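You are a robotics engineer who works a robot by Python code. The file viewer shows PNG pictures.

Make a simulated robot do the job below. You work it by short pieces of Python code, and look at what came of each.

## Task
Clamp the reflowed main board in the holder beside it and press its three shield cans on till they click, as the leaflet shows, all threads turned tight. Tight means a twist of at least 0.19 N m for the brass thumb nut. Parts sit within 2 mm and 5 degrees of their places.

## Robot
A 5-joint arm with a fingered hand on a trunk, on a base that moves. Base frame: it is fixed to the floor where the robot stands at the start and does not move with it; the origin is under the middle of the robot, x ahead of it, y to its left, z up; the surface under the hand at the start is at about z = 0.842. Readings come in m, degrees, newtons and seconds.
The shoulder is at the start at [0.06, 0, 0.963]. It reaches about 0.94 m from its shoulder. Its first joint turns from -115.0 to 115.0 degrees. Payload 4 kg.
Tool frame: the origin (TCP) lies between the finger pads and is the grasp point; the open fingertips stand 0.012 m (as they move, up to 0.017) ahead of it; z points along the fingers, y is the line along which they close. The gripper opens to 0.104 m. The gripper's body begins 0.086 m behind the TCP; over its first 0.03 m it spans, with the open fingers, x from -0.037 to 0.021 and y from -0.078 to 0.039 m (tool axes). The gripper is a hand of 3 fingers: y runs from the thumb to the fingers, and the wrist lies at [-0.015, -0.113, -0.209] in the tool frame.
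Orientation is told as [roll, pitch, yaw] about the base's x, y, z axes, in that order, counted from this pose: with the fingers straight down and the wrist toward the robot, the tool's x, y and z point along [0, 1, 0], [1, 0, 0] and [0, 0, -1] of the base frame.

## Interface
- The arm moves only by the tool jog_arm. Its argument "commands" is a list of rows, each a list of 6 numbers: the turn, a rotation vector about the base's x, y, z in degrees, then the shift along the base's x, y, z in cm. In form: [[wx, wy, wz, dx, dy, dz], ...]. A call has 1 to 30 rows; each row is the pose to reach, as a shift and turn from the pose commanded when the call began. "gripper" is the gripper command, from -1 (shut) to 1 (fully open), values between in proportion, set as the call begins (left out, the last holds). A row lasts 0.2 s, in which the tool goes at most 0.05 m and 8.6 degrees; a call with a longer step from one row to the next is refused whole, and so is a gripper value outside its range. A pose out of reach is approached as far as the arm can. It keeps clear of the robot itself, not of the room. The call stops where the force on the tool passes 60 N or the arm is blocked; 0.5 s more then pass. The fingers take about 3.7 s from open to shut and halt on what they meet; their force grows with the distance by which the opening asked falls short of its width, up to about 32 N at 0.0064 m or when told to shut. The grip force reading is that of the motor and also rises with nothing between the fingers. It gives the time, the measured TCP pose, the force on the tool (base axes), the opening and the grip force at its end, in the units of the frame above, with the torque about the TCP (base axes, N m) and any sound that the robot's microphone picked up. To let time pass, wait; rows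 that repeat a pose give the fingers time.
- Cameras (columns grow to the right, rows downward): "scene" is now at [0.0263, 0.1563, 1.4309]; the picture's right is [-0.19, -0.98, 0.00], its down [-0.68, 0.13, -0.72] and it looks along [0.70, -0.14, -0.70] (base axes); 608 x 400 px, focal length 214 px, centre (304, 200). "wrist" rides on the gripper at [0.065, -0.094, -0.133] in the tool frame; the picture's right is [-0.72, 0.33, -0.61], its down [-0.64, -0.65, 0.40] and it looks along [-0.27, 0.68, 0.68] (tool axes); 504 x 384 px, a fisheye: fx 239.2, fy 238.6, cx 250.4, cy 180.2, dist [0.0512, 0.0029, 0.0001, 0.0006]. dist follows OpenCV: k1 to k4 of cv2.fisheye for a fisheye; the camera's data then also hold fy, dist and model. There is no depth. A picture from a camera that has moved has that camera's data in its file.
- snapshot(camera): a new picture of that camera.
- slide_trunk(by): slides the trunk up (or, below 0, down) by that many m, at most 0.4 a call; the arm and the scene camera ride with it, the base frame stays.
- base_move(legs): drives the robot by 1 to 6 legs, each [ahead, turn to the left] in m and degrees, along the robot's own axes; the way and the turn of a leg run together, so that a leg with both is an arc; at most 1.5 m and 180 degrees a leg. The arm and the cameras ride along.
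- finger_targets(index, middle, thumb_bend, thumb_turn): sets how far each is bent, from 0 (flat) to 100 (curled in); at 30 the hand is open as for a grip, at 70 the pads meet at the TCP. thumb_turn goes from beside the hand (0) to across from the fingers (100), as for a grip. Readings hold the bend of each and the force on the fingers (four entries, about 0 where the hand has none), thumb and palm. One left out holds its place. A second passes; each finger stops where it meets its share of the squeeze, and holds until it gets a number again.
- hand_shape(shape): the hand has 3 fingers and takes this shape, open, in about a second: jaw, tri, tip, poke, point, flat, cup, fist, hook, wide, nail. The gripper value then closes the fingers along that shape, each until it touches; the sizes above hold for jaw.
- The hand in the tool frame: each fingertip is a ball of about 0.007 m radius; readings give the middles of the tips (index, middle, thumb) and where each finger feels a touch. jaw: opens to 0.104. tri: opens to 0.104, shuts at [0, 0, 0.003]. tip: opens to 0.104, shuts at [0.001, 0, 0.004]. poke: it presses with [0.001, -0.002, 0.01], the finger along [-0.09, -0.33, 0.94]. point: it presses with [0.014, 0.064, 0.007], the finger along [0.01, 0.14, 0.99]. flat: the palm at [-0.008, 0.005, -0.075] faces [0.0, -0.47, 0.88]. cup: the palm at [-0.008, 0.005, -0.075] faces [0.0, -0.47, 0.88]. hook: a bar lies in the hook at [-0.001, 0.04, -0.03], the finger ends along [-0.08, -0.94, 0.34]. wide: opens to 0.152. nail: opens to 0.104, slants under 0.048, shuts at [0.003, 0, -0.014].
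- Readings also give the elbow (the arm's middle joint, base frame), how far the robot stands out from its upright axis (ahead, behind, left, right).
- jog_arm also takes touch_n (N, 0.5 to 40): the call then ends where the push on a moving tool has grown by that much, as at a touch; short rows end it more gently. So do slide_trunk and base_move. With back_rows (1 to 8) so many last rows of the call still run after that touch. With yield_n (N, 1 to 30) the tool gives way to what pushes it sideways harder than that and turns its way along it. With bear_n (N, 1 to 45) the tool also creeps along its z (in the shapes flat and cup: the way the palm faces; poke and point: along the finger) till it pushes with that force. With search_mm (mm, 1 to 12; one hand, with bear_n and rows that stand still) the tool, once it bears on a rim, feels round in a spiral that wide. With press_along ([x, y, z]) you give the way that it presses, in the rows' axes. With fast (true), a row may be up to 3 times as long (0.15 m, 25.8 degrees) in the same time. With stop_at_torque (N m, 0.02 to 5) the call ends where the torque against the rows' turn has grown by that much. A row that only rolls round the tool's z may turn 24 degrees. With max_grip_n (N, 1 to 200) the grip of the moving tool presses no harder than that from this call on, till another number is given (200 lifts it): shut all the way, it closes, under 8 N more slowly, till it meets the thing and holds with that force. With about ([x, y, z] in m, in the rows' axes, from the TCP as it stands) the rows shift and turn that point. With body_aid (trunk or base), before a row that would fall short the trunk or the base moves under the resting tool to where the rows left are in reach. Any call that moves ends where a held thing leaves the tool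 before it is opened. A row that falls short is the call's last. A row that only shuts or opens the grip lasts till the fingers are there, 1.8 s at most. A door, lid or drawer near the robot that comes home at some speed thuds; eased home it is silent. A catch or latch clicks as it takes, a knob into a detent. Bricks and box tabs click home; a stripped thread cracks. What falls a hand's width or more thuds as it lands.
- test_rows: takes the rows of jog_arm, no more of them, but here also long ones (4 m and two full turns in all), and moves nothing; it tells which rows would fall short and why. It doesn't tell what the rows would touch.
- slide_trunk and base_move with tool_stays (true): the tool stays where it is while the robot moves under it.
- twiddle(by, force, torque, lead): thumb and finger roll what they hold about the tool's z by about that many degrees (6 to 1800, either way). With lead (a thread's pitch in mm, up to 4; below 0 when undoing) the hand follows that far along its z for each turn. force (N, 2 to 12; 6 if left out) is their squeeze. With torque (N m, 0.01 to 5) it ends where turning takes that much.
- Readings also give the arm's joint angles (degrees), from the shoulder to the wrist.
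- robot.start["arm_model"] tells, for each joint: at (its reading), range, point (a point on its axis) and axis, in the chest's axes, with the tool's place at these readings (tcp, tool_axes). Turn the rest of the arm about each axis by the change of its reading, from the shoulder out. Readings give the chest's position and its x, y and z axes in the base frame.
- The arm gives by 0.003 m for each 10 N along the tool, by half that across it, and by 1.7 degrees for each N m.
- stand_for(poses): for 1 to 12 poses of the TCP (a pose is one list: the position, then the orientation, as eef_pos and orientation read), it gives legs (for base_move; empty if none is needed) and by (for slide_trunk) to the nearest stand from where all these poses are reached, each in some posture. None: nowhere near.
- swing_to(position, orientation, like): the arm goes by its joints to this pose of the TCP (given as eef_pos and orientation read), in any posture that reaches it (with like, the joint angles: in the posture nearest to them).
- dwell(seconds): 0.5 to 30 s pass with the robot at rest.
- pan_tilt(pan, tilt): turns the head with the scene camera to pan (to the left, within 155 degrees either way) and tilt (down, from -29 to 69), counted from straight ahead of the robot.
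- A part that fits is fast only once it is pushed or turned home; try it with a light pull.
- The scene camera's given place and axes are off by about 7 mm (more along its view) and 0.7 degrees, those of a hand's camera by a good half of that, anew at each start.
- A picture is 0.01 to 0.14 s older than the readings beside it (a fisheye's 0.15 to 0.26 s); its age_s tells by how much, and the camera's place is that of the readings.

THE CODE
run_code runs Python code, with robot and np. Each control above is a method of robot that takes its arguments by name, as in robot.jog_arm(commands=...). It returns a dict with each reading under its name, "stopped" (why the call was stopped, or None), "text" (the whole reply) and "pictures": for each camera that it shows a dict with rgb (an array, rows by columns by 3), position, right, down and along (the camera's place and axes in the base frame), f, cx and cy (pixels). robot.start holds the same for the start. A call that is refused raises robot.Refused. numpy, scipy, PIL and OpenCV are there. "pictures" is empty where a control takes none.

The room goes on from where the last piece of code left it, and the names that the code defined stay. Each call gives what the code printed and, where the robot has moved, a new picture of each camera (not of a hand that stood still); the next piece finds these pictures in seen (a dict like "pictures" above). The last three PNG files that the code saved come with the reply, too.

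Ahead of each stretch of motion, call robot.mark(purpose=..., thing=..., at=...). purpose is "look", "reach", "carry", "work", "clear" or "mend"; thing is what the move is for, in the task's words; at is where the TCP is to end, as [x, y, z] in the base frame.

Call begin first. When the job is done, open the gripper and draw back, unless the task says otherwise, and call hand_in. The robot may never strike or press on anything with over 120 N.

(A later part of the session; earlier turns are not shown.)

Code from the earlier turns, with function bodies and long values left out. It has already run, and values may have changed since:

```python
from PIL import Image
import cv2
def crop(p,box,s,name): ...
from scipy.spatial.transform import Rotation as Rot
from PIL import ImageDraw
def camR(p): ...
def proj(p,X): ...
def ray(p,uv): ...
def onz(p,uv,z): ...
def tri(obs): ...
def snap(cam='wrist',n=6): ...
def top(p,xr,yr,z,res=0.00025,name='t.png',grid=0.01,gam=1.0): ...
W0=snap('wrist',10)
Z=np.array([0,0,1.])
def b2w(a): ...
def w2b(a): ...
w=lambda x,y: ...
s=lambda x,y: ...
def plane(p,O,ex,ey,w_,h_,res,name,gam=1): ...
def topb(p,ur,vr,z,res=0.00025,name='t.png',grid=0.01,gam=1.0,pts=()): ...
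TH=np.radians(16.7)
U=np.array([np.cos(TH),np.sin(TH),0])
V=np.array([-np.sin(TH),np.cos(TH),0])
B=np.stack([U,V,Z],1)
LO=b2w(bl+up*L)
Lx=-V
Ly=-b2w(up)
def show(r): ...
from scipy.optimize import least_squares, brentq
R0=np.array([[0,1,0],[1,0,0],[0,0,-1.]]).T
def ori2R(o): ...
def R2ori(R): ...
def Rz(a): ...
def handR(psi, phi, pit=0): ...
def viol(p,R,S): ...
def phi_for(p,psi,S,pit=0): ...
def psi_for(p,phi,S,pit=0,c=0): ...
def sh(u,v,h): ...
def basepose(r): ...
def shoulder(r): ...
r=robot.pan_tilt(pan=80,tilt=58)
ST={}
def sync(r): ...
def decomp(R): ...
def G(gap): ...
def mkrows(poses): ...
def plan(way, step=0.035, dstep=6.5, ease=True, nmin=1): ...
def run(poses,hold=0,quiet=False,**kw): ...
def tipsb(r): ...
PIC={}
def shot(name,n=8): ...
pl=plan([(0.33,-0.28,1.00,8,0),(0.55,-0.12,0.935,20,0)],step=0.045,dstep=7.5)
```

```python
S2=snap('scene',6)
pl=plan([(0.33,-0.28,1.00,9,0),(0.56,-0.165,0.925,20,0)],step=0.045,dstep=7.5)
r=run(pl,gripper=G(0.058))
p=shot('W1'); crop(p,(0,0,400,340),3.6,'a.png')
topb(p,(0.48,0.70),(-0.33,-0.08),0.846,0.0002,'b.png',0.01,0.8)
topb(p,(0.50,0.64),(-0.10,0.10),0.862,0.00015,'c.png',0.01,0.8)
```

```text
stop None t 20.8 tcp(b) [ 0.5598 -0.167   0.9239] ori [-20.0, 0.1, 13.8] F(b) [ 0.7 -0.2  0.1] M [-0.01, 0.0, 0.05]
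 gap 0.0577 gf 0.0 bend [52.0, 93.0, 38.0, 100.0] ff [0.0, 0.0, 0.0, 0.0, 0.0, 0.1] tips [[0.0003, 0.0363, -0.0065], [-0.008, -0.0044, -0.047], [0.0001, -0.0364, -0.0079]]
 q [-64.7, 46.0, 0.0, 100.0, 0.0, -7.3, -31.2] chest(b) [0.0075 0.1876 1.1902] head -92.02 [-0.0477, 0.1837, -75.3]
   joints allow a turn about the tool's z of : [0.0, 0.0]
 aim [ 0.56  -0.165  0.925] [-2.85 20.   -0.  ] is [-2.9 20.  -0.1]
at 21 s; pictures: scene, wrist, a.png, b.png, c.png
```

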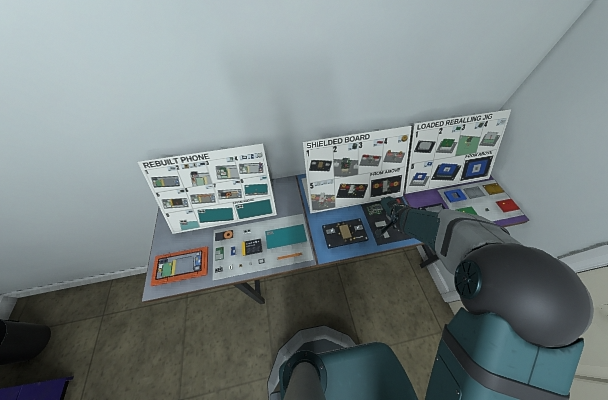

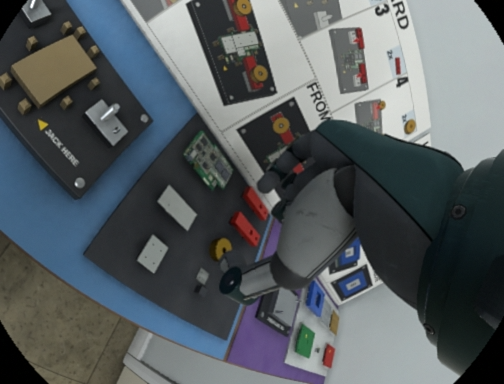

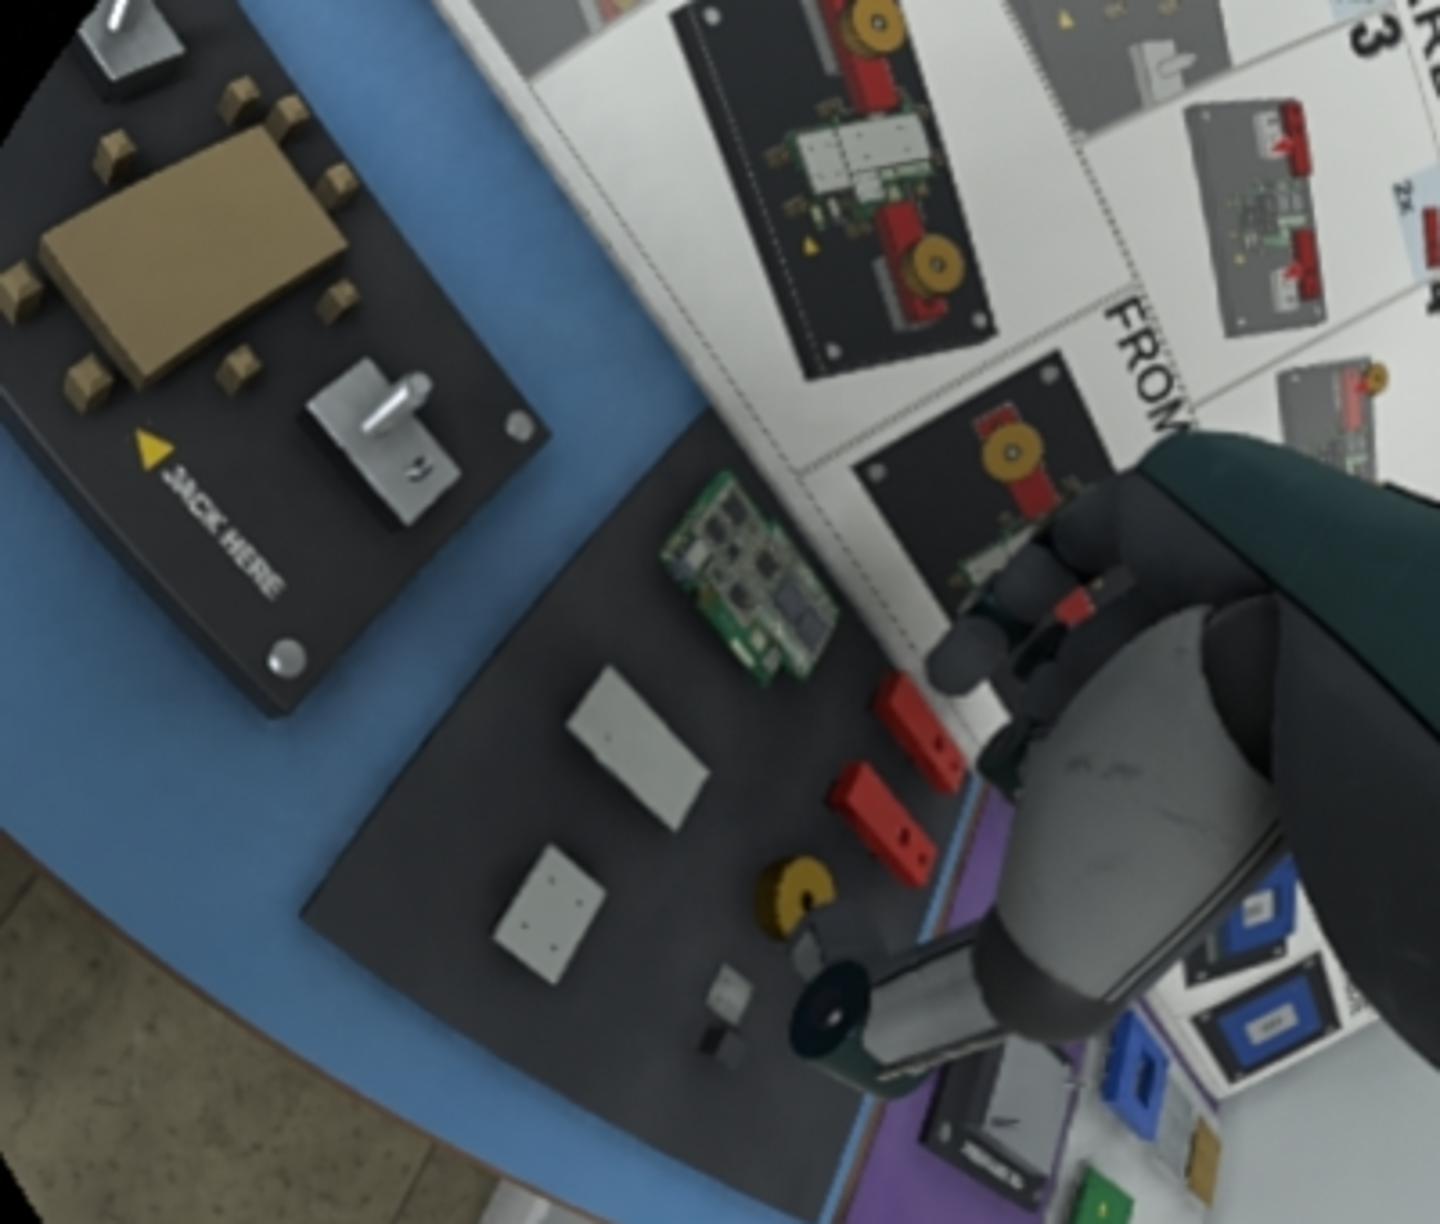

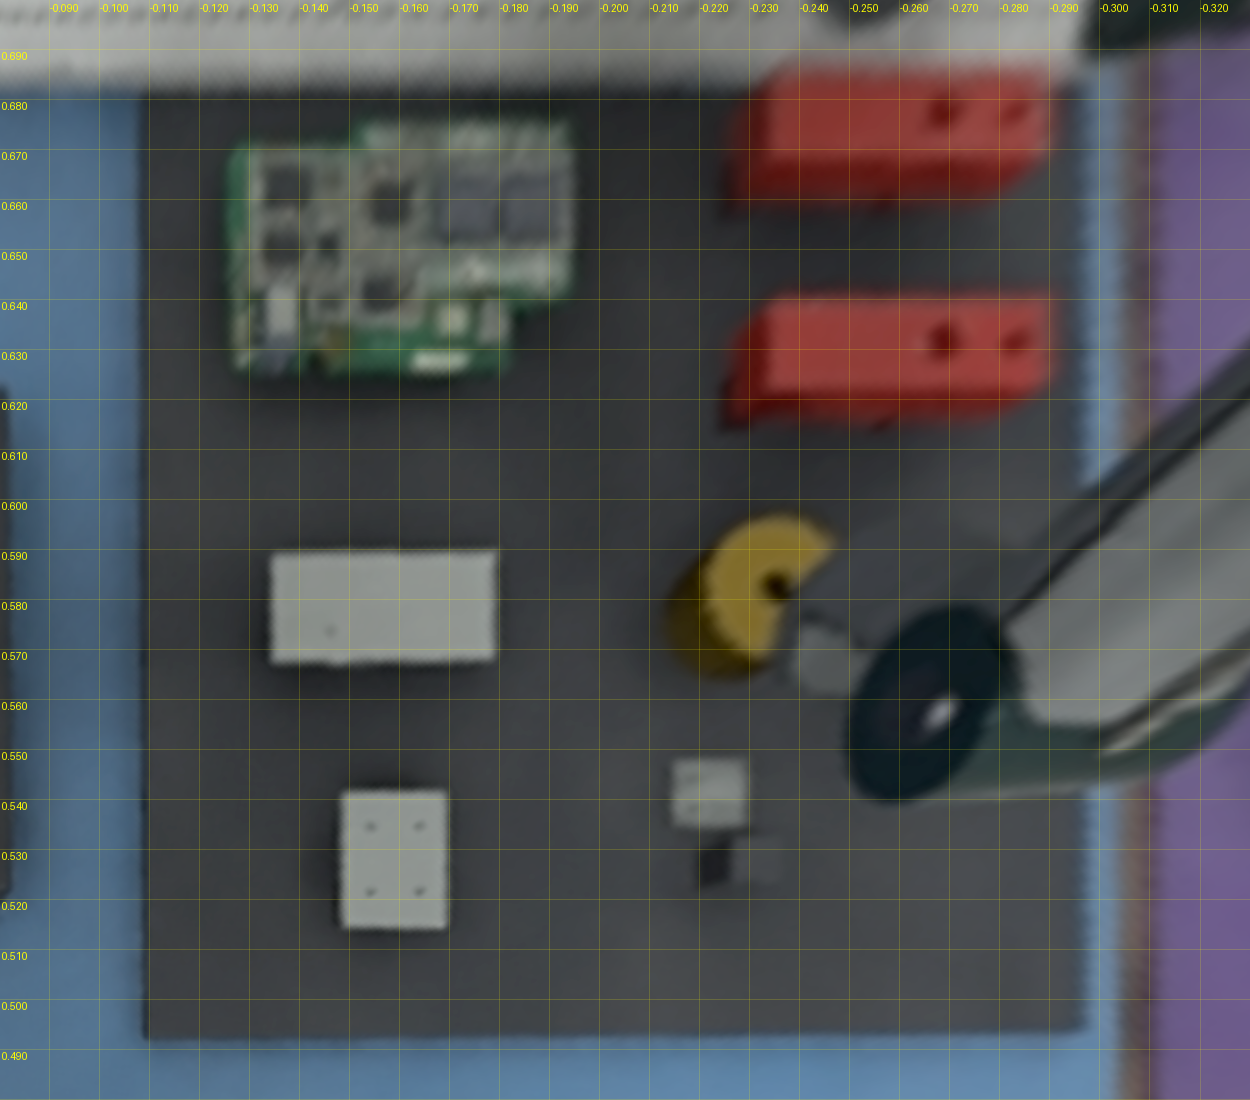

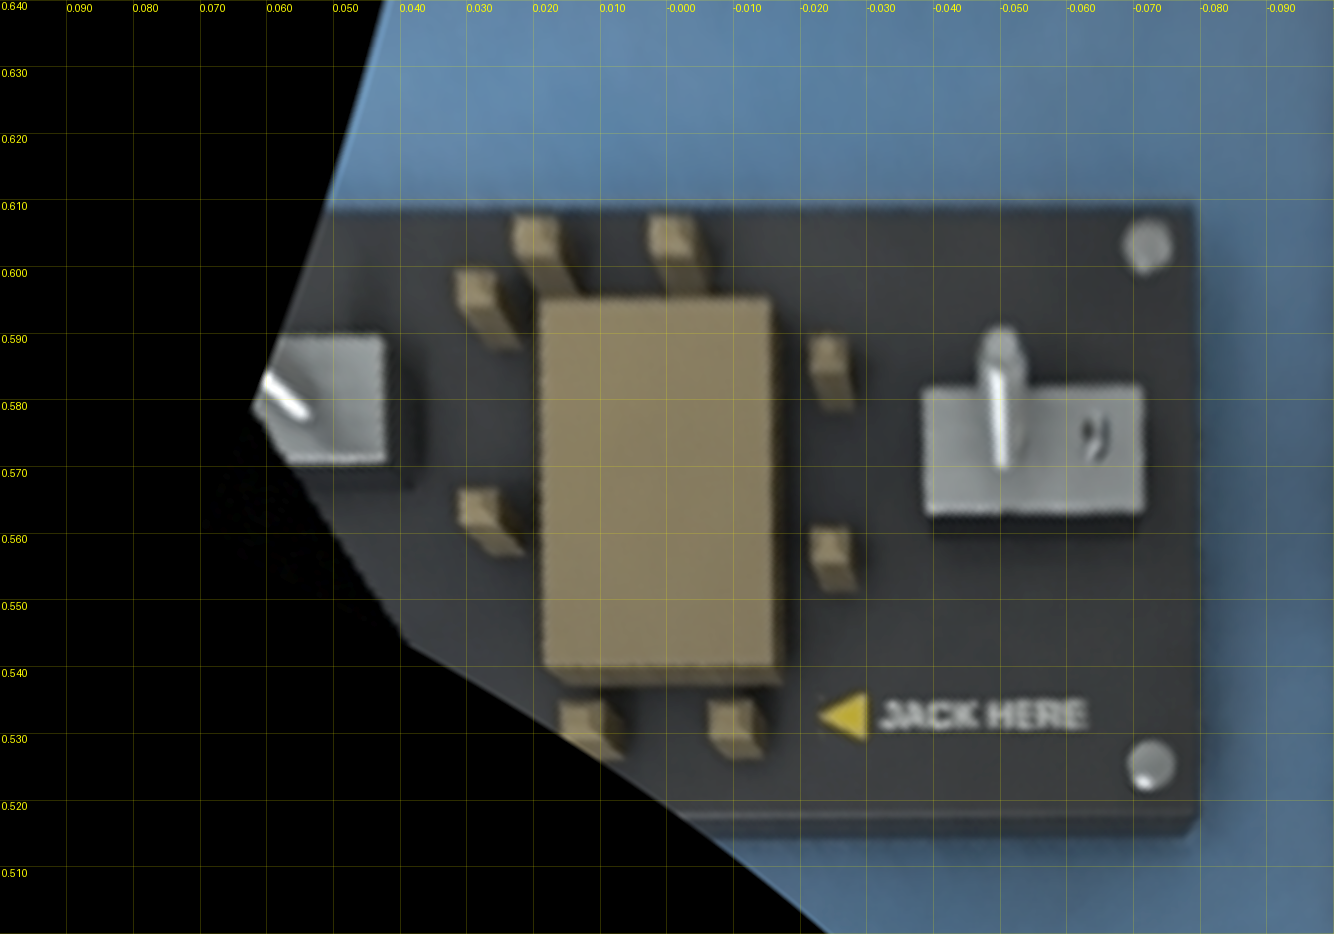

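```python
CAL=np.zeros(6)   # mount error in the camera's own axes: shift m, turn rad
def cal(p,c=None,d=None):
    c=CAL if c is None else c
    q=dict(p); R=camR(p); q['position']=p['position']+R@c[:3]; R=R@Rot.from_rotvec(c[3:6]).as_matrix()
    d=p.get('delta') if d is None else d
    if d is not None: q['position']=q['position']+d[:3]; R=Rot.from_rotvec(d[3:]).as_matrix()@R
    q['right'],q['down'],q['along']=R.T; return q
def patch(p,X,ex,ey,half,res):
    a=np.arange(-round(half/res),round(half/res)+1)*res; A,Bq=np.meshgrid(a,a)
    uv=proj(p,X+A[...,None]*ex+Bq[...,None]*ey).astype(np.float32)
    return cv2.remap(p['rgbf'],uv[...,0],uv[...,1],cv2.INTER_CUBIC)
def match(pa,Xa,pb,Xb,ex=None,ey=None,half=0.006,srch=0.007,res=0.0002):
    ex=-V if ex is None else ex; ey=-U if ey is None else ey
    T=patch(pa,Xa,ex,ey,half,res); I=patch(pb,Xb,ex,ey,half+srch,res)
    m=cv2.matchTemplate(I,T,cv2.TM_CCOEFF_NORMED); _,sc,_,(x,y)=cv2.minMaxLoc(m); n=(m.shape[0]-1)/2
    if not(0<x<m.shape[1]-1 and 0<y<m.shape[0]-1): return Xb,0
    dx=0.5*(m[y,x-1]-m[y,x+1])/(m[y,x-1]-2*m[y,x]+m[y,x+1]); dy=0.5*(m[y-1,x]-m[y+1,x])/(m[y-1,x]-2*m[y,x]+m[y+1,x])
    return Xb+ex*(x+dx-n)*res+ey*(y+dy-n)*res,sc
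FE={'scrFR':(0.603,-0.072,0.862),'scrNR':(0.525,-0.0727,0.862),'tri':(0.5325,-0.027,0.862),'jack':(0.5325,-0.04,0.862),'here':(0.5325,-0.056,0.862),
'padFL':(0.5953,0.019,0.862),'padFR':(0.5953,-0.0157,0.862),'padNL':(0.540,0.0186,0.862),
'matNL':(0.492,-0.109,0.846),'med':(0.528,-0.159,0.846),'bigL':(0.578,-0.140,0.846),'bigR':(0.578,-0.174,0.846),'brd1':(0.655,-0.14,0.846),'brd2':(0.632,-0.168,0.846),'brd3':(0.66,-0.18,0.846),
'c1':(0.6313,-0.272,0.846),'c2':(0.6775,-0.272,0.846),'nut':(0.5825,-0.233,0.846),'small':(0.546,-0.216,0.846)}
OBS={}
for k,x in FE.items():
    X=b2w(x); h={'med':0.016,'bigL':0.014,'bigR':0.014,'brd1':0.01,'brd2':0.01,'brd3':0.012,'small':0.004,'padFL':0.003,'padFR':0.003,'padNL':0.003}.get(k,0.006)
    Y,sc=match(PIC['W1'],X,W0,X,half=h,srch=0.013)
    o=[(PIC['W1'],proj(PIC['W1'],X)),(W0,proj(W0,Y))]; T,e=tri(o); print(k,round(sc,2),w2b(Y-X)*1000,w2b(T),e)
    if sc>0.8: OBS[k]={'W1':o[0][1],'W0':o[1][1]}
LF={'l1':(500,657),'l2':(745,727),'l3':(662,829),'l4':(770,865),'l5':(413,792),'l6':(975,750),'l7':(913,893),'l8':(913,671),'l9':(930,565),'l10':(725,140),'l11':(1317,140),'l12':(1124,278),'l13':(580,488),'l14':(820,714)}
for k,(a,b) in LF.items():
    X=LO+Lx*a*0.0003+Ly*b*0.0003
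    Y,sc=match(W0,X,PIC['W1'],X,Lx,Ly,half=0.011,srch=0.012,res=0.0003)
    o=[(PIC['W1'],proj(PIC['W1'],Y)),(W0,proj(W0,X))]; T,e=tri(o); print(k,round(sc,2),w2b(Y-X)*1000,w2b(T),e)
    if sc>0.85: OBS[k]={'W1':o[0][1],'W0':o[1][1]}
crop(PIC['W1'],(125,120,285,305),8,'a.png')
```

```text
scrFR 0.94 [-2.9942 -2.4558  0.    ] [ 0.5973 -0.0728  0.8688] [array([0.8, 1.6]), array([-1. , -0.7])]
scrNR 0.92 [-3.4837 -2.0116  0.    ] [ 0.5198 -0.0728  0.876 ] [array([0.9, 2.5]), array([-1.1, -1.1])]
tri 0.96 [-2.949  -1.5016  0.    ] [ 0.5257 -0.0306  0.8808] [array([0.4, 0.3]), array([-0.3, -0.1])]
jack 0.94 [-3.023  -1.7948  0.    ] [ 0.5257 -0.0426  0.8808] [array([0.9, 0.9]), array([-0.7, -0.2])]
here 0.96 [-3.0918 -1.9723  0.    ] [ 0.5264 -0.0572  0.8781] [array([1.1, 1.7]), array([-1. , -0.6])]
padFL 0.96 [-4.4816 -2.175   0.    ] [0.5853 0.013  0.8755] [array([-0., -0.]), array([0., 0.])]
padFR 0.98 [-4.6032 -2.3296  0.    ] [ 0.5846 -0.0198  0.8766] [array([0.6, 0.6]), array([-0.5, -0.1])]
padNL 0.98 [-4.0286 -2.0317  0.    ] [0.5324 0.0111 0.8796] [array([-0.9, -0.3]), array([ 0.5, -0.1])]
matNL 0.99 [-3.9699 -2.5945  0.    ] [ 0.4905 -0.1116  0.8403] [array([-0.7,  3.1]), array([-0.2, -1.9])]
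med 0.99 [-5.6634  0.6176  0.    ] [ 0.5226 -0.1539  0.857 ] [array([-0.3,  2.9]), array([-0.5, -1.8])]
bigL 0.99 [-6.7794  0.1227  0.    ] [ 0.5676 -0.1345  0.8615] [array([0.4, 2.5]), array([-0.9, -1.5])]
bigR 0.99 [-6.9414  0.7737  0.    ] [ 0.5686 -0.167   0.8591] [array([0.2, 2.5]), array([-0.7, -1.6])]
brd1 0.9 [-8.5319 -0.26    0.    ] [ 0.6386 -0.1347  0.8613] [array([0.6, 1.9]), array([-0.9, -1.1])]
brd2 0.97 [-7.7266  0.2329  0.    ] [ 0.619  -0.1615  0.8593] [array([0.4, 2.1]), array([-0.9, -1.3])]
brd3 0.76 [-8.103  1.139  0.   ] [ 0.6451 -0.1724  0.8593] [array([0.3, 1.6]), array([-0.7, -1. ])]
c1 0.97 [-11.25     5.6815   0.    ] [ 0.614  -0.2533  0.8632] [array([0.1, 2.3]), array([-0.7, -1.7])]
c2 0.98 [-12.7443   5.923    0.    ] [ 0.6553 -0.2525  0.8639] [array([0.2, 2. ]), array([-0.7, -1.4])]
nut 0.89 [-8.1207  4.7316  0.    ] [ 0.5708 -0.2185  0.8621] [array([-0. ,  2.1]), array([-0.5, -1.5])]
small 0.96 [-5.6582 -1.6706  0.    ] [ 0.5424 -0.2152  0.8484] [array([-0.2,  2.8]), array([-0.5, -2. ])]
l1 0.81 [ 0.1923 -6.0112  0.3412] [ 0.7277 -0.0392  0.9375] [array([-1.1, -2.6]), array([1.8, 1.3])]
l2 0.98 [1.1118 3.36   1.9733] [ 0.7162 -0.1071  0.9213] [array([0.6, 1.5]), array([-1. , -0.9])]
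l3 0.94 [1.3292 3.0184 2.3592] [ 0.6999 -0.0826  0.8966] [array([0.6, 1.4]), array([-0.9, -0.7])]
l4 0.99 [1.4497 3.2603 2.573 ] [ 0.695  -0.1142  0.8874] [array([0.6, 1.5]), array([-0.9, -0.9])]
l5 0.38 [ 0.3108 -7.2874  0.5516] [ 0.7079 -0.014   0.9029] [array([-1.6, -3. ]), array([2.3, 1.3])]
l6 0.98 [1.2097 4.115  2.1471] [ 0.714  -0.1751  0.9149] [array([0.5, 1.7]), array([-0.9, -1.1])]
l7 1.0 [1.4801 3.922  2.6269] [ 0.6922 -0.1563  0.8792] [array([0.5, 1.7]), array([-0.9, -1.1])]
l8 1.0 [0.9815 3.9925 1.742 ] [ 0.7259 -0.157   0.9348] [array([0.5, 1.7]), array([-1. , -1.1])]
l9 0.96 [0.7965 4.1259 1.4137] [ 0.742  -0.1622  0.9617] [array([0.5, 1.7]), array([-1. , -1.1])]
l10 0.92 [0.1993 3.7621 0.3538] [ 0.8058 -0.1016  1.0713] [array([0.5, 1.5]), array([-1.1, -1. ])]
l11 0.99 [-0.1315  6.1136 -0.2334] [ 0.8075 -0.279   1.0711] [array([0.3, 1.6]), array([-0.9, -1.3])]
l12 1.0 [0.1532 5.216  0.272 ] [ 0.7865 -0.2209  1.0352] [array([0.4, 1.7]), array([-1. , -1.3])]
l13 0.2 [  0.2852 -11.5032   0.5062] [ 0.7485 -0.0656  0.9827] [array([-1.4, -5. ]), array([3.2, 3. ])]
l14 1.0 [1.1519 3.6519 2.0444] [ 0.7184 -0.1291  0.9246] [array([0.6, 1.6]), array([-1., -1.])]
at 21 s; pictures: a.png
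```

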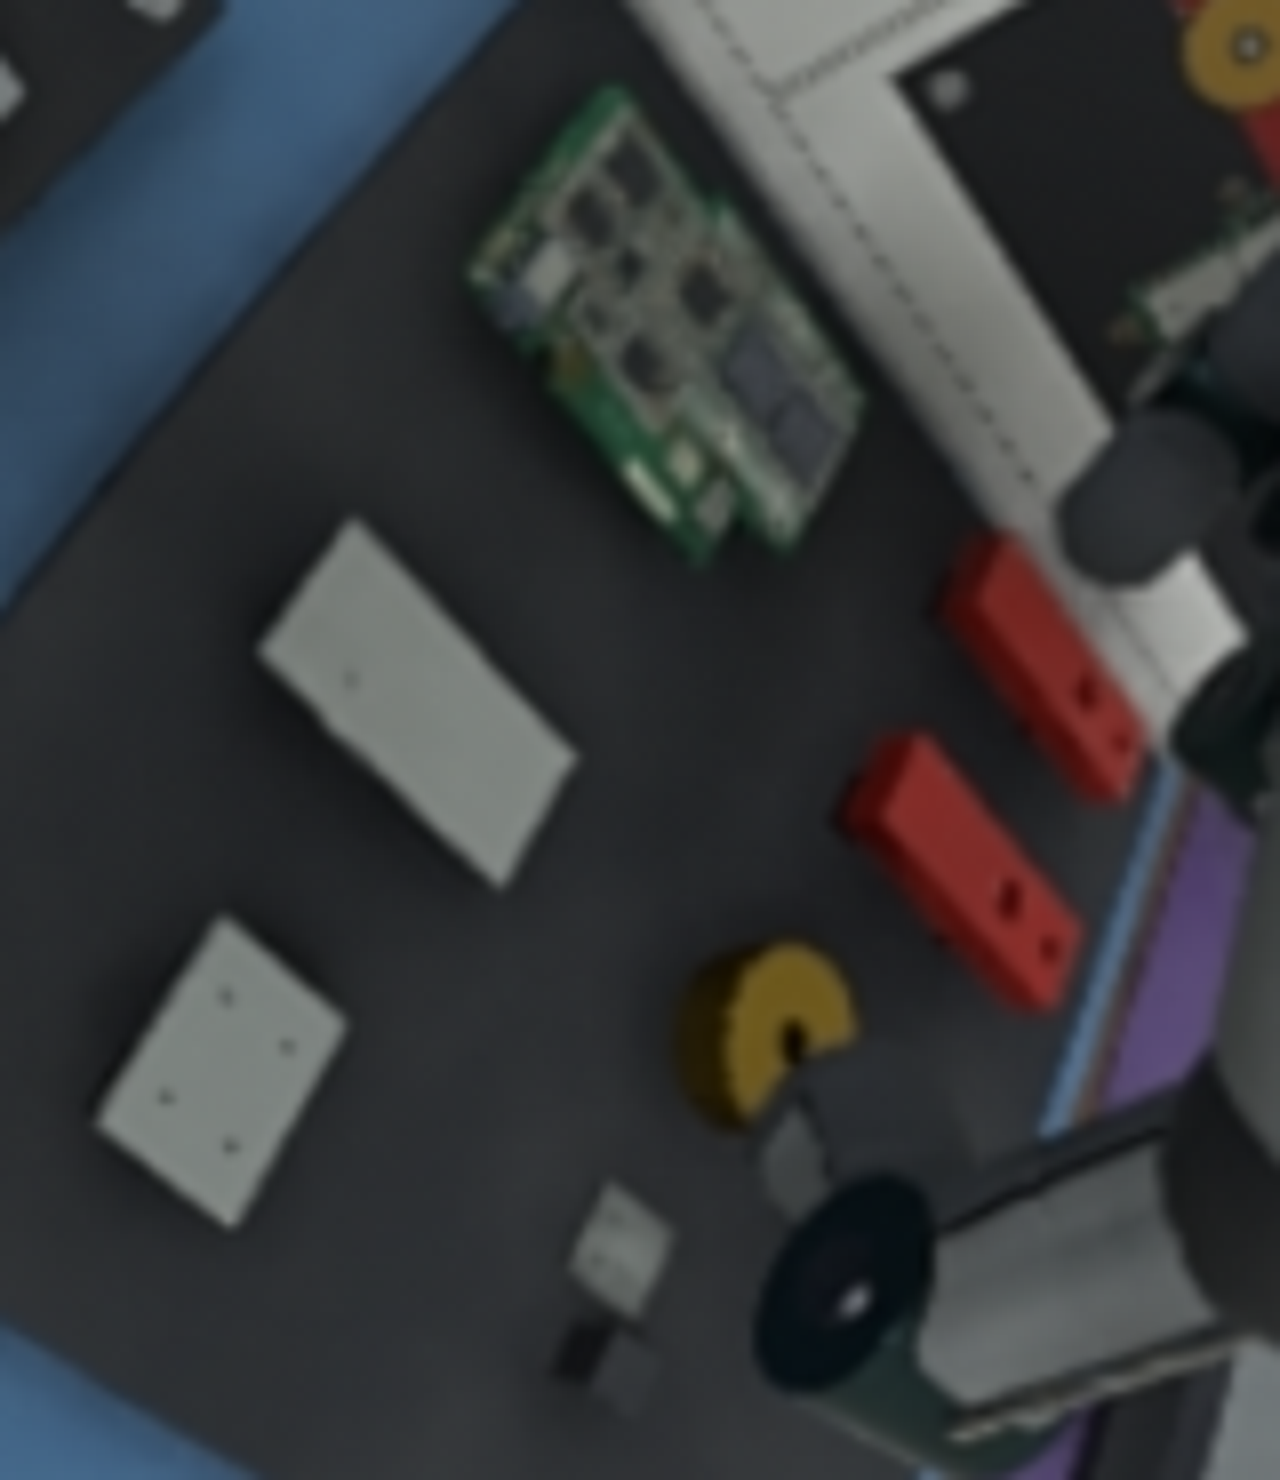

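```python
r=run(plan([(0.62,-0.162,0.89,20,0)],step=0.025))
p=shot('W2'); crop(p,(100,90,330,330),5.5,'a.png')
topb(p,(0.50,0.70),(-0.30,-0.10),0.856,0.00017,'b.png',0.01,0.8)
def toolview(p,x,name,yr=(-0.075,0.075),zr=(-0.07,0.03),res=0.00012,gam=0.6):
    r=p['r']; R=ori2R(r['orientation']); T=np.array(r['eef_pos']); q=cal(p,d=np.zeros(6))
    Y,Zz=np.meshgrid(np.arange(*yr,res),np.arange(*zr,res))
    uv=proj(q,T+np.stack([np.full_like(Y,x),Y,Zz],-1)@R.T).astype(np.float32)
    im=cv2.remap(p['rgb'],uv[...,0],uv[...,1],cv2.INTER_CUBIC); im=(255*(im/255.)**gam).astype(np.uint8)
    I=Image.fromarray(im); d=ImageDraw.Draw(I,'RGBA')
    for y in np.arange(-0.07,0.071,0.01): c=(y-yr[0])/res; d.line([(c,0),(c,I.height)],fill=(255,255,0,45)); d.text((c,2),'%.2f'%y,fill='yellow')
    for z in np.arange(-0.07,0.031,0.01): c=(z-zr[0])/res; d.line([(0,c),(I.width,c)],fill=(255,255,0,45)); d.text((2,c),'%.2f'%z,fill='yellow')
    for t in (r['fingertips'][0],r['fingertips'][2]):
        c=(t[1]-yr[0])/res; e=(t[2]-zr[0])/res; k=0.007/res; d.ellipse([c-k,e-k,c+k,e+k],outline=(255,0,255,200))
    I.save(name)
def handview(p,name,box=(190,130,310,320),s=7,gam=0.6):
    r=p['r']; R=ori2R(r['orientation']); T=np.array(r['eef_pos']); q=cal(p,d=np.zeros(6))
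    im=(255*(p['rgb']/255.)**gam).astype(np.uint8); I=Image.fromarray(im).crop(box); I=I.resize((I.width*s,I.height*s),Image.BICUBIC); d=ImageDraw.Draw(I)
    for t in (r['fingertips'][0],r['fingertips'][2]):
        X=T+R@np.array(t); n=X-q['position']; n/=np.linalg.norm(n); e1=np.cross(n,Z); e1/=np.linalg.norm(e1); e2=np.cross(n,e1)
        for a in np.arange(0,6.28,0.2):
            uv=(proj(q,X+0.007*(np.cos(a)*e1+np.sin(a)*e2))+.5-box[:2])*s; d.ellipse([uv[0]-1,uv[1]-1,uv[0]+1,uv[1]+1],fill='magenta')
    I.save(name)
handview(p,'c.png')
```

```text
stop None t 22.2 tcp(b) [ 0.6201 -0.1612  0.8903] ori [-20.0, -0.1, 16.2] F(b) [ 0.5 -0.7  0.6] M [0.01, -0.04, 0.0]
 gap 0.0577 gf 0.1 bend [52.0, 93.0, 38.0, 100.0] ff [0.0, 0.0, 0.0, 0.1, 0.0, 0.1] tips [[0.0003, 0.0363, -0.0065], [-0.008, -0.0044, -0.047], [0.0001, -0.0364, -0.0079]]
 q [-67.3, 56.4, 0.0, 85.4, 0.0, -3.2, -30.9] chest(b) [0.0074 0.1877 1.1902] head -92.02 [-0.0477, 0.1837, -75.3]
   joints allow a turn about the tool's z of : [0.0, 0.0]
 aim [ 0.62  -0.162  0.89 ] [-0.36 20.   -0.  ] is [-0.5 20.   0.1]
at 22 s; pictures: scene, wrist, a.png, b.png, c.png
```

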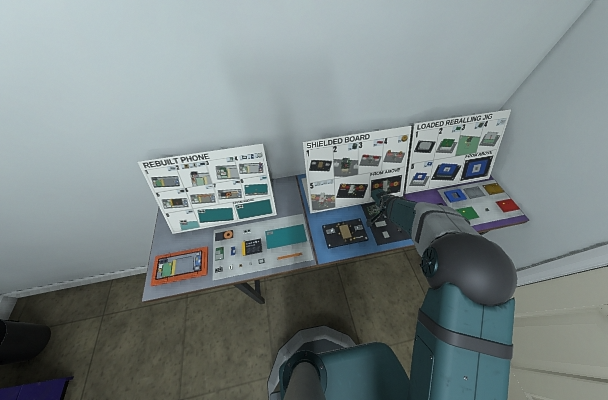

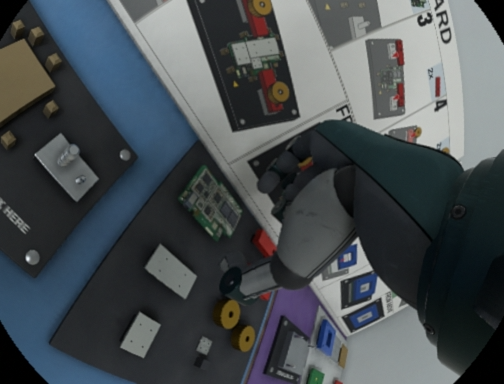

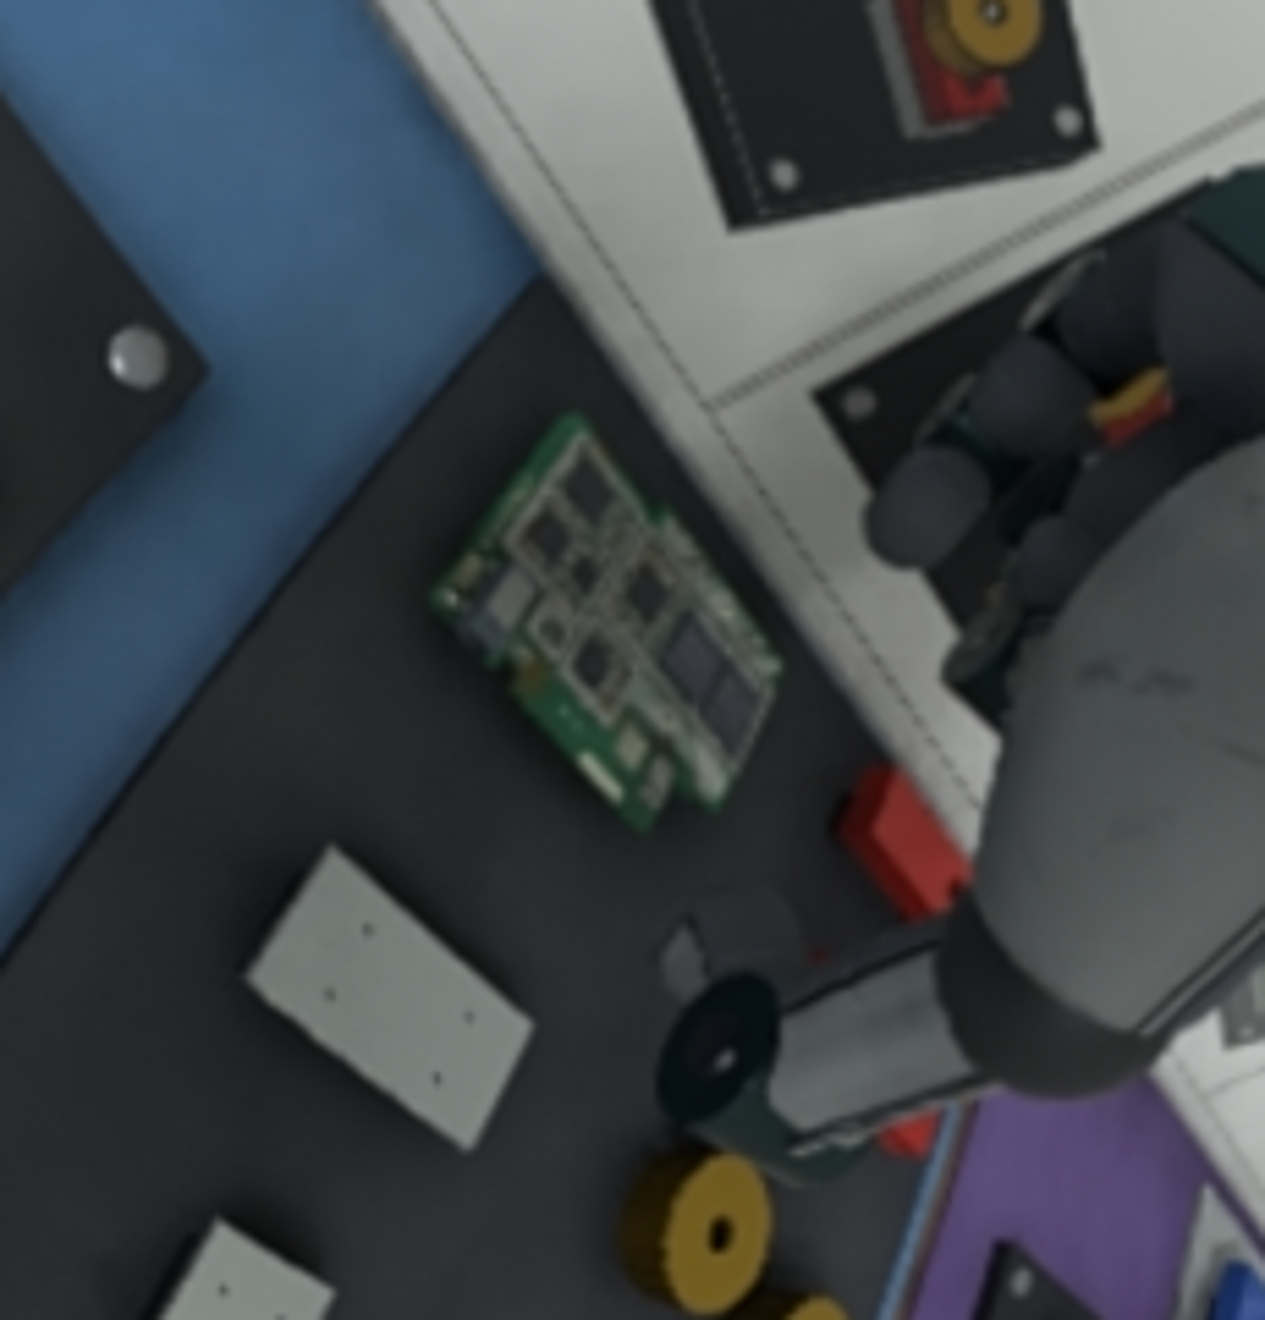

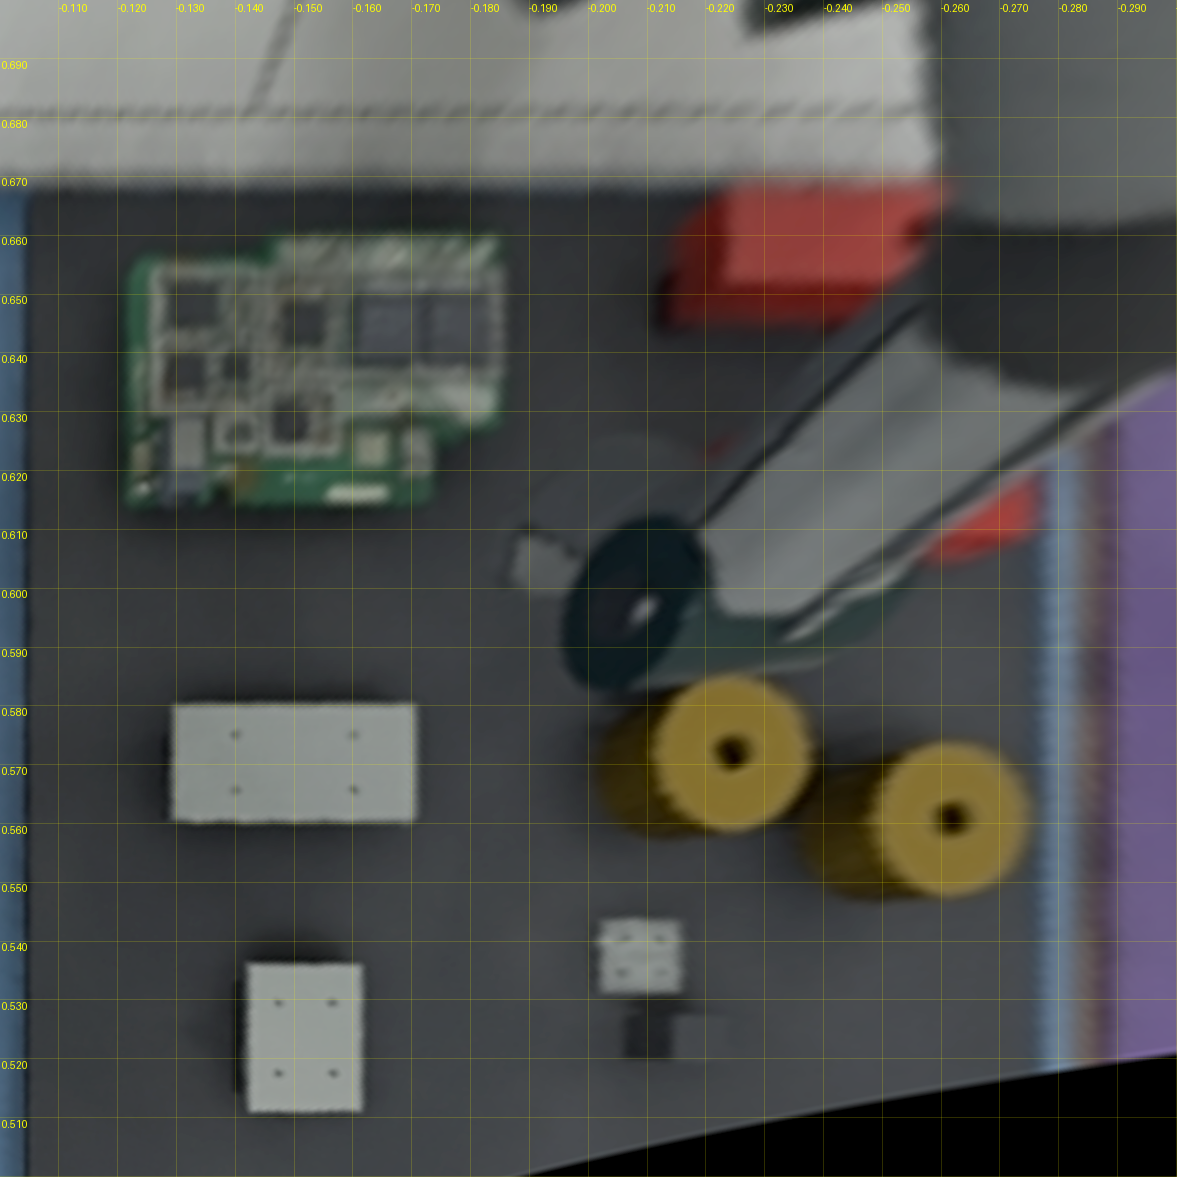

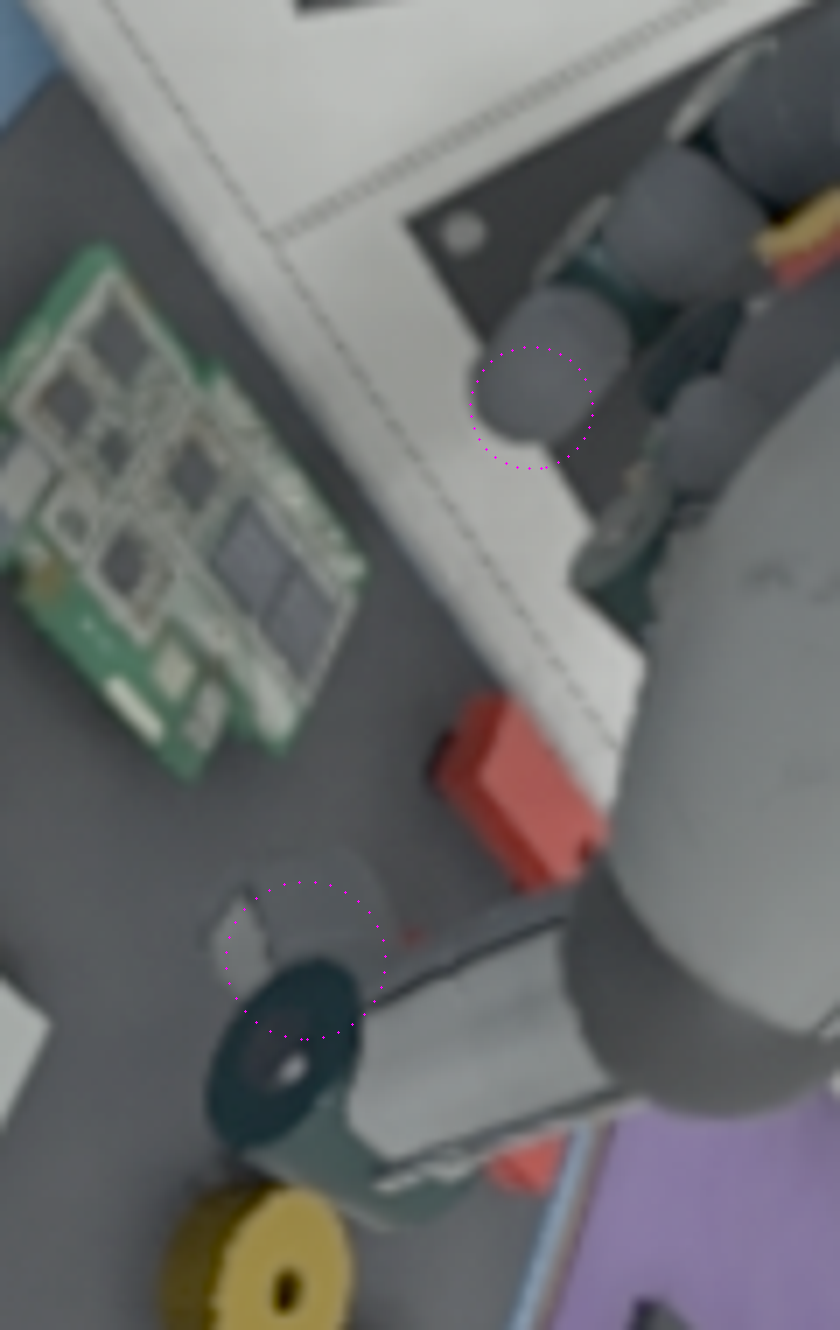

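```python
for k,p in PIC.items():
    R=ori2R(p['r']['orientation']); print(k,R.T@(p['position']-p['r']['eef_pos']),Rot.from_matrix(R.T@camR(p)).as_rotvec(degrees=True))
PIC['W0']['st']=0; PIC['W1']['st']=1; PIC['W2']['st']=1
HALF={'med':0.015,'bigL':0.013,'bigR':0.013,'brd1':0.009,'brd2':0.008,'brd3':0.012,'small':0.004,'padFL':0.003,'padFR':0.003,'padNL':0.003}
PT={k:tri([(PIC[n],uv) for n,uv in o.items()])[0] for k,o in OBS.items()}
def addobs(new,ref,keys=None,srch=0.008,thr=0.85,verbose=True):
    for k in (keys or list(OBS)):
        if ref not in OBS[k]: continue
        pa,pb=cal(PIC[ref]),cal(PIC[new]); d=ray(pa,OBS[k][ref]); X=pa['position']+d*((PT[k]-pa['position'])@d)
        uv=proj(pb,X)
        if not(6<uv[0]<498 and 6<uv[1]<378): continue
        if k[0]=='l' and k[1].isdigit(): Y,sc=match(pa,X,pb,X,Lx,Ly,half=0.011,srch=srch,res=0.0003)
        else: Y,sc=match(pa,X,pb,X,half=HALF.get(k,0.006),srch=srch)
        if verbose: print(k,round(sc,2),(w2b(Y-X)*1000).round(1),end=' | ')
        if sc>thr: OBS[k][new]=proj(pb,Y)
        else: OBS[k].pop(new,None)
    if verbose: print()
addobs('W2','W1')
TIPOBS=[('W2',0,(265.4,183.8),0.7),('W2',2,(231.9,263.1),1.5)]
ZPRI={'matNL':(0.8425,0.001)}
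def ba(verbose=True):
    global CAL
    names=[n for n in PIC if any(n in o for o in OBS.values())]; keys=[k for k in OBS if len(OBS[k])>1]
    sts=sorted({PIC[n]['st'] for n in names}); C0=b2w([0.58,-0.08,0.86])
    ni,ns=len(names),len(sts)
    idx={n:[i for i,k in enumerate(keys) if n in OBS[k]] for n in names}; uvs={n:np.array([OBS[keys[i]][n] for i in idx[n]]) for n in names}
    def un(x): return x[:6],x[6:6+6*ns].reshape(ns,6),x[6+6*ns:6+6*ns+6*ni].reshape(ni,6),x[6+6*ns+6*ni:].reshape(-1,3)
    def dl(n,s_,d):
        a=s_[sts.index(PIC[n]['st'])]; return np.r_[a[:3]+np.cross(a[3:],PIC[n]['position']-C0),a[3:]]+d
    def res(x):
        c,s_,d,X=un(x); out=[c[:3]/0.0025,c[3:]/np.radians(0.3)]
        for j,t in enumerate(sts): out.append(s_[j]/(np.array([.005,.005,.0002,3e-4,3e-4,.006]) if t!=1 else 1e-5))
        out.append((d/np.r_[[0.0003]*3,[np.radians(0.06)]*3]).ravel())
        for j,n in enumerate(names):
            e=(proj(cal(PIC[n],c,dl(n,s_,d[j])),X[idx[n]])-uvs[n]).ravel()/0.2
            out.append(np.sign(e)*np.sqrt(4*np.log1p(e**2/4)))
        for n,f,uv,sg in TIPOBS:
            r=PIC[n]['r']; out.append((proj(cal(PIC[n],c,np.zeros(6)),np.array(r['eef_pos'])+ori2R(r['orientation'])@np.array(r['fingertips'][f]))-uv)/sg)
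        for k,(z,sg) in ZPRI.items(): out.append([(X[keys.index(k),2]-z)/sg])
        return np.concatenate(out)
    x0=np.r_[CAL,np.concatenate([STO.get(t,np.zeros(6)) for t in sts]),np.zeros(6*ni),np.concatenate([PT[k] for k in keys])]
    so=least_squares(res,x0,x_scale=1e-3,method='lm'); c,s_,d,X=un(so.x); CAL=c.copy()
    for j,n in enumerate(names): PIC[n]['delta']=dl(n,s_,d[j])
    for j,t in enumerate(sts): STO[t]=s_[j].copy()
    for k,x in zip(keys,X): PT[k]=x.copy()
    sd=np.sqrt(np.diag(np.linalg.inv(so.jac.T@so.jac)))
    print('cost',round(so.cost,1),'CAL',c[:3]*1e3,np.degrees(c[3:]),'sd',sd[:3]*1e3,np.degrees(sd[3:6]))
    for j,t in enumerate(sts): print('stand',t,(w2b(s_[j,:3])*1e3).round(2),np.degrees(s_[j,5]).round(2))
    for j,n in enumerate(names):
        e=proj(cal(PIC[n]),X[idx[n]])-uvs[n]; print(n,len(e),'rms',np.sqrt((e**2).mean()).round(2),(w2b(d[j,:3])*1e3).round(2),np.degrees(d[j,3:]).round(2),[keys[i] for i,q in zip(idx[n],e) if np.abs(q).max()>0.7])
    if verbose:
        for k in keys: print(k,w2b(PT[k]),list(OBS[k]))
STO={}
ba(False); addobs('W2','W1',srch=0.004,verbose=False); addobs('W0','W1',srch=0.004,verbose=False); ba()
```

```text
W0 [ 0.0644 -0.0938 -0.1315] [-38.8076  47.7207 134.3259]
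W1 [ 0.0645 -0.0938 -0.1345] [-39.0067  48.0038 134.259 ]
W2 [ 0.0644 -0.0945 -0.1317] [-38.8058  47.9137 134.5271]
scrFR 0.94 [-0.5  0.1  0. ] | scrNR 0.94 [5.1 0.6 0. ] | here 0.94 [ 5.3 -0.2  0. ] | padFL 0.95 [ 0.3 -3.2  0. ] | padFR 0.99 [ 0.4 -2.   0. ] | matNL 0.99 [-2.2  0.6  0. ] | med 0.98 [-1.2  1.5  0. ] | bigL 0.98 [-0.9  1.3  0. ] | bigR 0.98 [-1.7  2.   0. ] | brd1 0.91 [-2.9  1.1  0. ] | brd2 0.95 [-2.6  1.6  0. ] | c1 0 [0. 0. 0.] | c2 0 [0. 0. 0.] | nut 0.82 [-2.3  3.2  0. ] | small 0.97 [-2.5  2.3  0. ] | l2 0.99 [-1.5 -1.1 -2.7] | l3 0.97 [-1.4 -1.  -2.5] | l4 0.99 [-1.4 -0.8 -2.5] | l6 0 [0. 0. 0.] | l7 1.0 [-1.5 -0.6 -2.7] | l8 0 [0. 0. 0.] | l9 0.36 [-1.6 -1.2 -2.9] | l10 0.91 [-1.7 -1.9 -3. ] | l11 0.43 [1.6 1.1 2.9] | l12 0.99 [-1.5 -1.9 -2.6] | l14 1.0 [-1.6 -1.1 -2.8] | 
cost 28.0 CAL [1.32   1.5118 0.7498] [-0.4893 -0.3587 -0.3631] sd [0.7672 0.8127 1.585 ] [0.2095 0.2113 0.2709]
stand 0 [ 5.58  0.82 -0.02] -0.06
stand 1 [-0. -0.  0.] 0.0
W0 29 rms 0.12 [ 0.02  0.   -0.04] [-0.03 -0.01 -0.  ] []
W1 29 rms 0.07 [-0.42 -0.16 -0.57] [ 0.02  0.07 -0.12] []
W2 19 rms 0.08 [0.4  0.16 0.65] [-0.   -0.04  0.11] []
cost 28.2 CAL [1.3478 1.5651 0.6843] [-0.47   -0.3664 -0.3633] sd [0.7673 0.8133 1.5855] [0.2097 0.2112 0.2709]
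stand 0 [ 5.52  0.8  -0.02] -0.06
stand 1 [-0. -0.  0.] 0.0
W0 29 rms 0.12 [ 0.02  0.   -0.04] [-0.03 -0.01 -0.  ] []
W1 29 rms 0.07 [-0.41 -0.15 -0.57] [ 0.02  0.07 -0.12] []
W2 19 rms 0.07 [0.39 0.14 0.65] [ 0.   -0.04  0.12] []
scrFR [ 0.6032 -0.0754  0.8563] ['W1', 'W0', 'W2']
scrNR [ 0.5241 -0.0761  0.8548] ['W1', 'W0', 'W2']
tri [ 0.5319 -0.0288  0.8551] ['W1', 'W0']
jack [ 0.5318 -0.0423  0.8553] ['W1', 'W0']
here [ 0.5318 -0.0588  0.8551] ['W1', 'W0', 'W2']
padFL [0.5915 0.0151 0.8619] ['W1', 'W0', 'W2']
padFR [ 0.591  -0.0194  0.8625] ['W1', 'W0', 'W2']
padNL [0.5369 0.0151 0.8626] ['W1', 'W0']
matNL [ 0.4891 -0.1126  0.8421] ['W1', 'W0', 'W2']
med [ 0.5221 -0.1568  0.8541] ['W1', 'W0', 'W2']
bigL [ 0.5694 -0.1386  0.8542] ['W1', 'W0', 'W2']
bigR [ 0.5693 -0.171   0.854 ] ['W1', 'W0', 'W2']
brd1 [ 0.642  -0.1388  0.8536] ['W1', 'W0', 'W2']
brd2 [ 0.6208 -0.1657  0.8531] ['W1', 'W0', 'W2']
c1 [ 0.6138 -0.2565  0.8602] ['W1', 'W0']
c2 [ 0.6557 -0.2562  0.86  ] ['W1', 'W0']
nut [ 0.57   -0.2212  0.86  ] ['W1', 'W0']
small [ 0.5416 -0.2179  0.8463] ['W1', 'W0', 'W2']
l2 [ 0.7201 -0.1101  0.9157] ['W1', 'W0', 'W2']
l3 [ 0.7048 -0.0854  0.8895] ['W1', 'W0', 'W2']
l4 [ 0.6996 -0.1177  0.8802] ['W1', 'W0', 'W2']
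l6 [ 0.7168 -0.1788  0.9098] ['W1', 'W0']
l7 [ 0.6958 -0.1605  0.8725] ['W1', 'W0', 'W2']
l8 [ 0.7289 -0.1604  0.9299] ['W1', 'W0']
l9 [ 0.7447 -0.1654  0.9573] ['W1', 'W0']
l10 [ 0.8076 -0.1039  1.0672] ['W1', 'W0', 'W2']
l11 [ 0.8085 -0.281   1.0672] ['W1', 'W0']
l12 [ 0.7875 -0.2232  1.0315] ['W1', 'W0', 'W2']
l14 [ 0.722  -0.1325  0.9192] ['W1', 'W0', 'W2']
at 22 s; pictures: none, as the robot has not moved
```

```python
def zoom(p,box,s,gam=0.7,step=5):
    im=(255*(p['rgb']/255.)**gam).astype(np.uint8); I=Image.fromarray(im).crop(box); I=I.resize((I.width*s,I.height*s),Image.BICUBIC); d=ImageDraw.Draw(I,'RGBA')
    for x in range(-(-box[0]//step)*step,box[2],step): c=(x-box[0]+.5)*s; d.line([(c,0),(c,I.height)],fill=(0,255,255,35)); (x%10==0) and d.text((c,2),str(x),fill='cyan')
    for y in range(-(-box[1]//step)*step,box[3],step): c=(y-box[1]+.5)*s; d.line([(0,c),(I.width,c)],fill=(0,255,255,35)); (y%10==0) and d.text((2,c),str(y),fill='cyan')
    return I
def side(ims,name):
    I=Image.new('RGB',(sum(i.width for i in ims),max(i.height for i in ims))); x=0
    for i in ims: I.paste(i,(x,0)); x+=i.width
    I.save(name)
side([zoom(PIC['W1'],(0,0,135,150),7),zoom(PIC['W2'],(0,15,105,205),6)],'a.png')
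topb(cal(PIC['W2']),(0.605,0.685),(-0.20,-0.115),0.853,0.00008,'b.png',0.005,0.7)
topb(cal(PIC['W1']),(0.51,0.62),(-0.085,0.065),0.855,0.0001,'c.png',0.005,0.6)
```

```text
at 22 s; pictures: a.png, b.png, c.png
```

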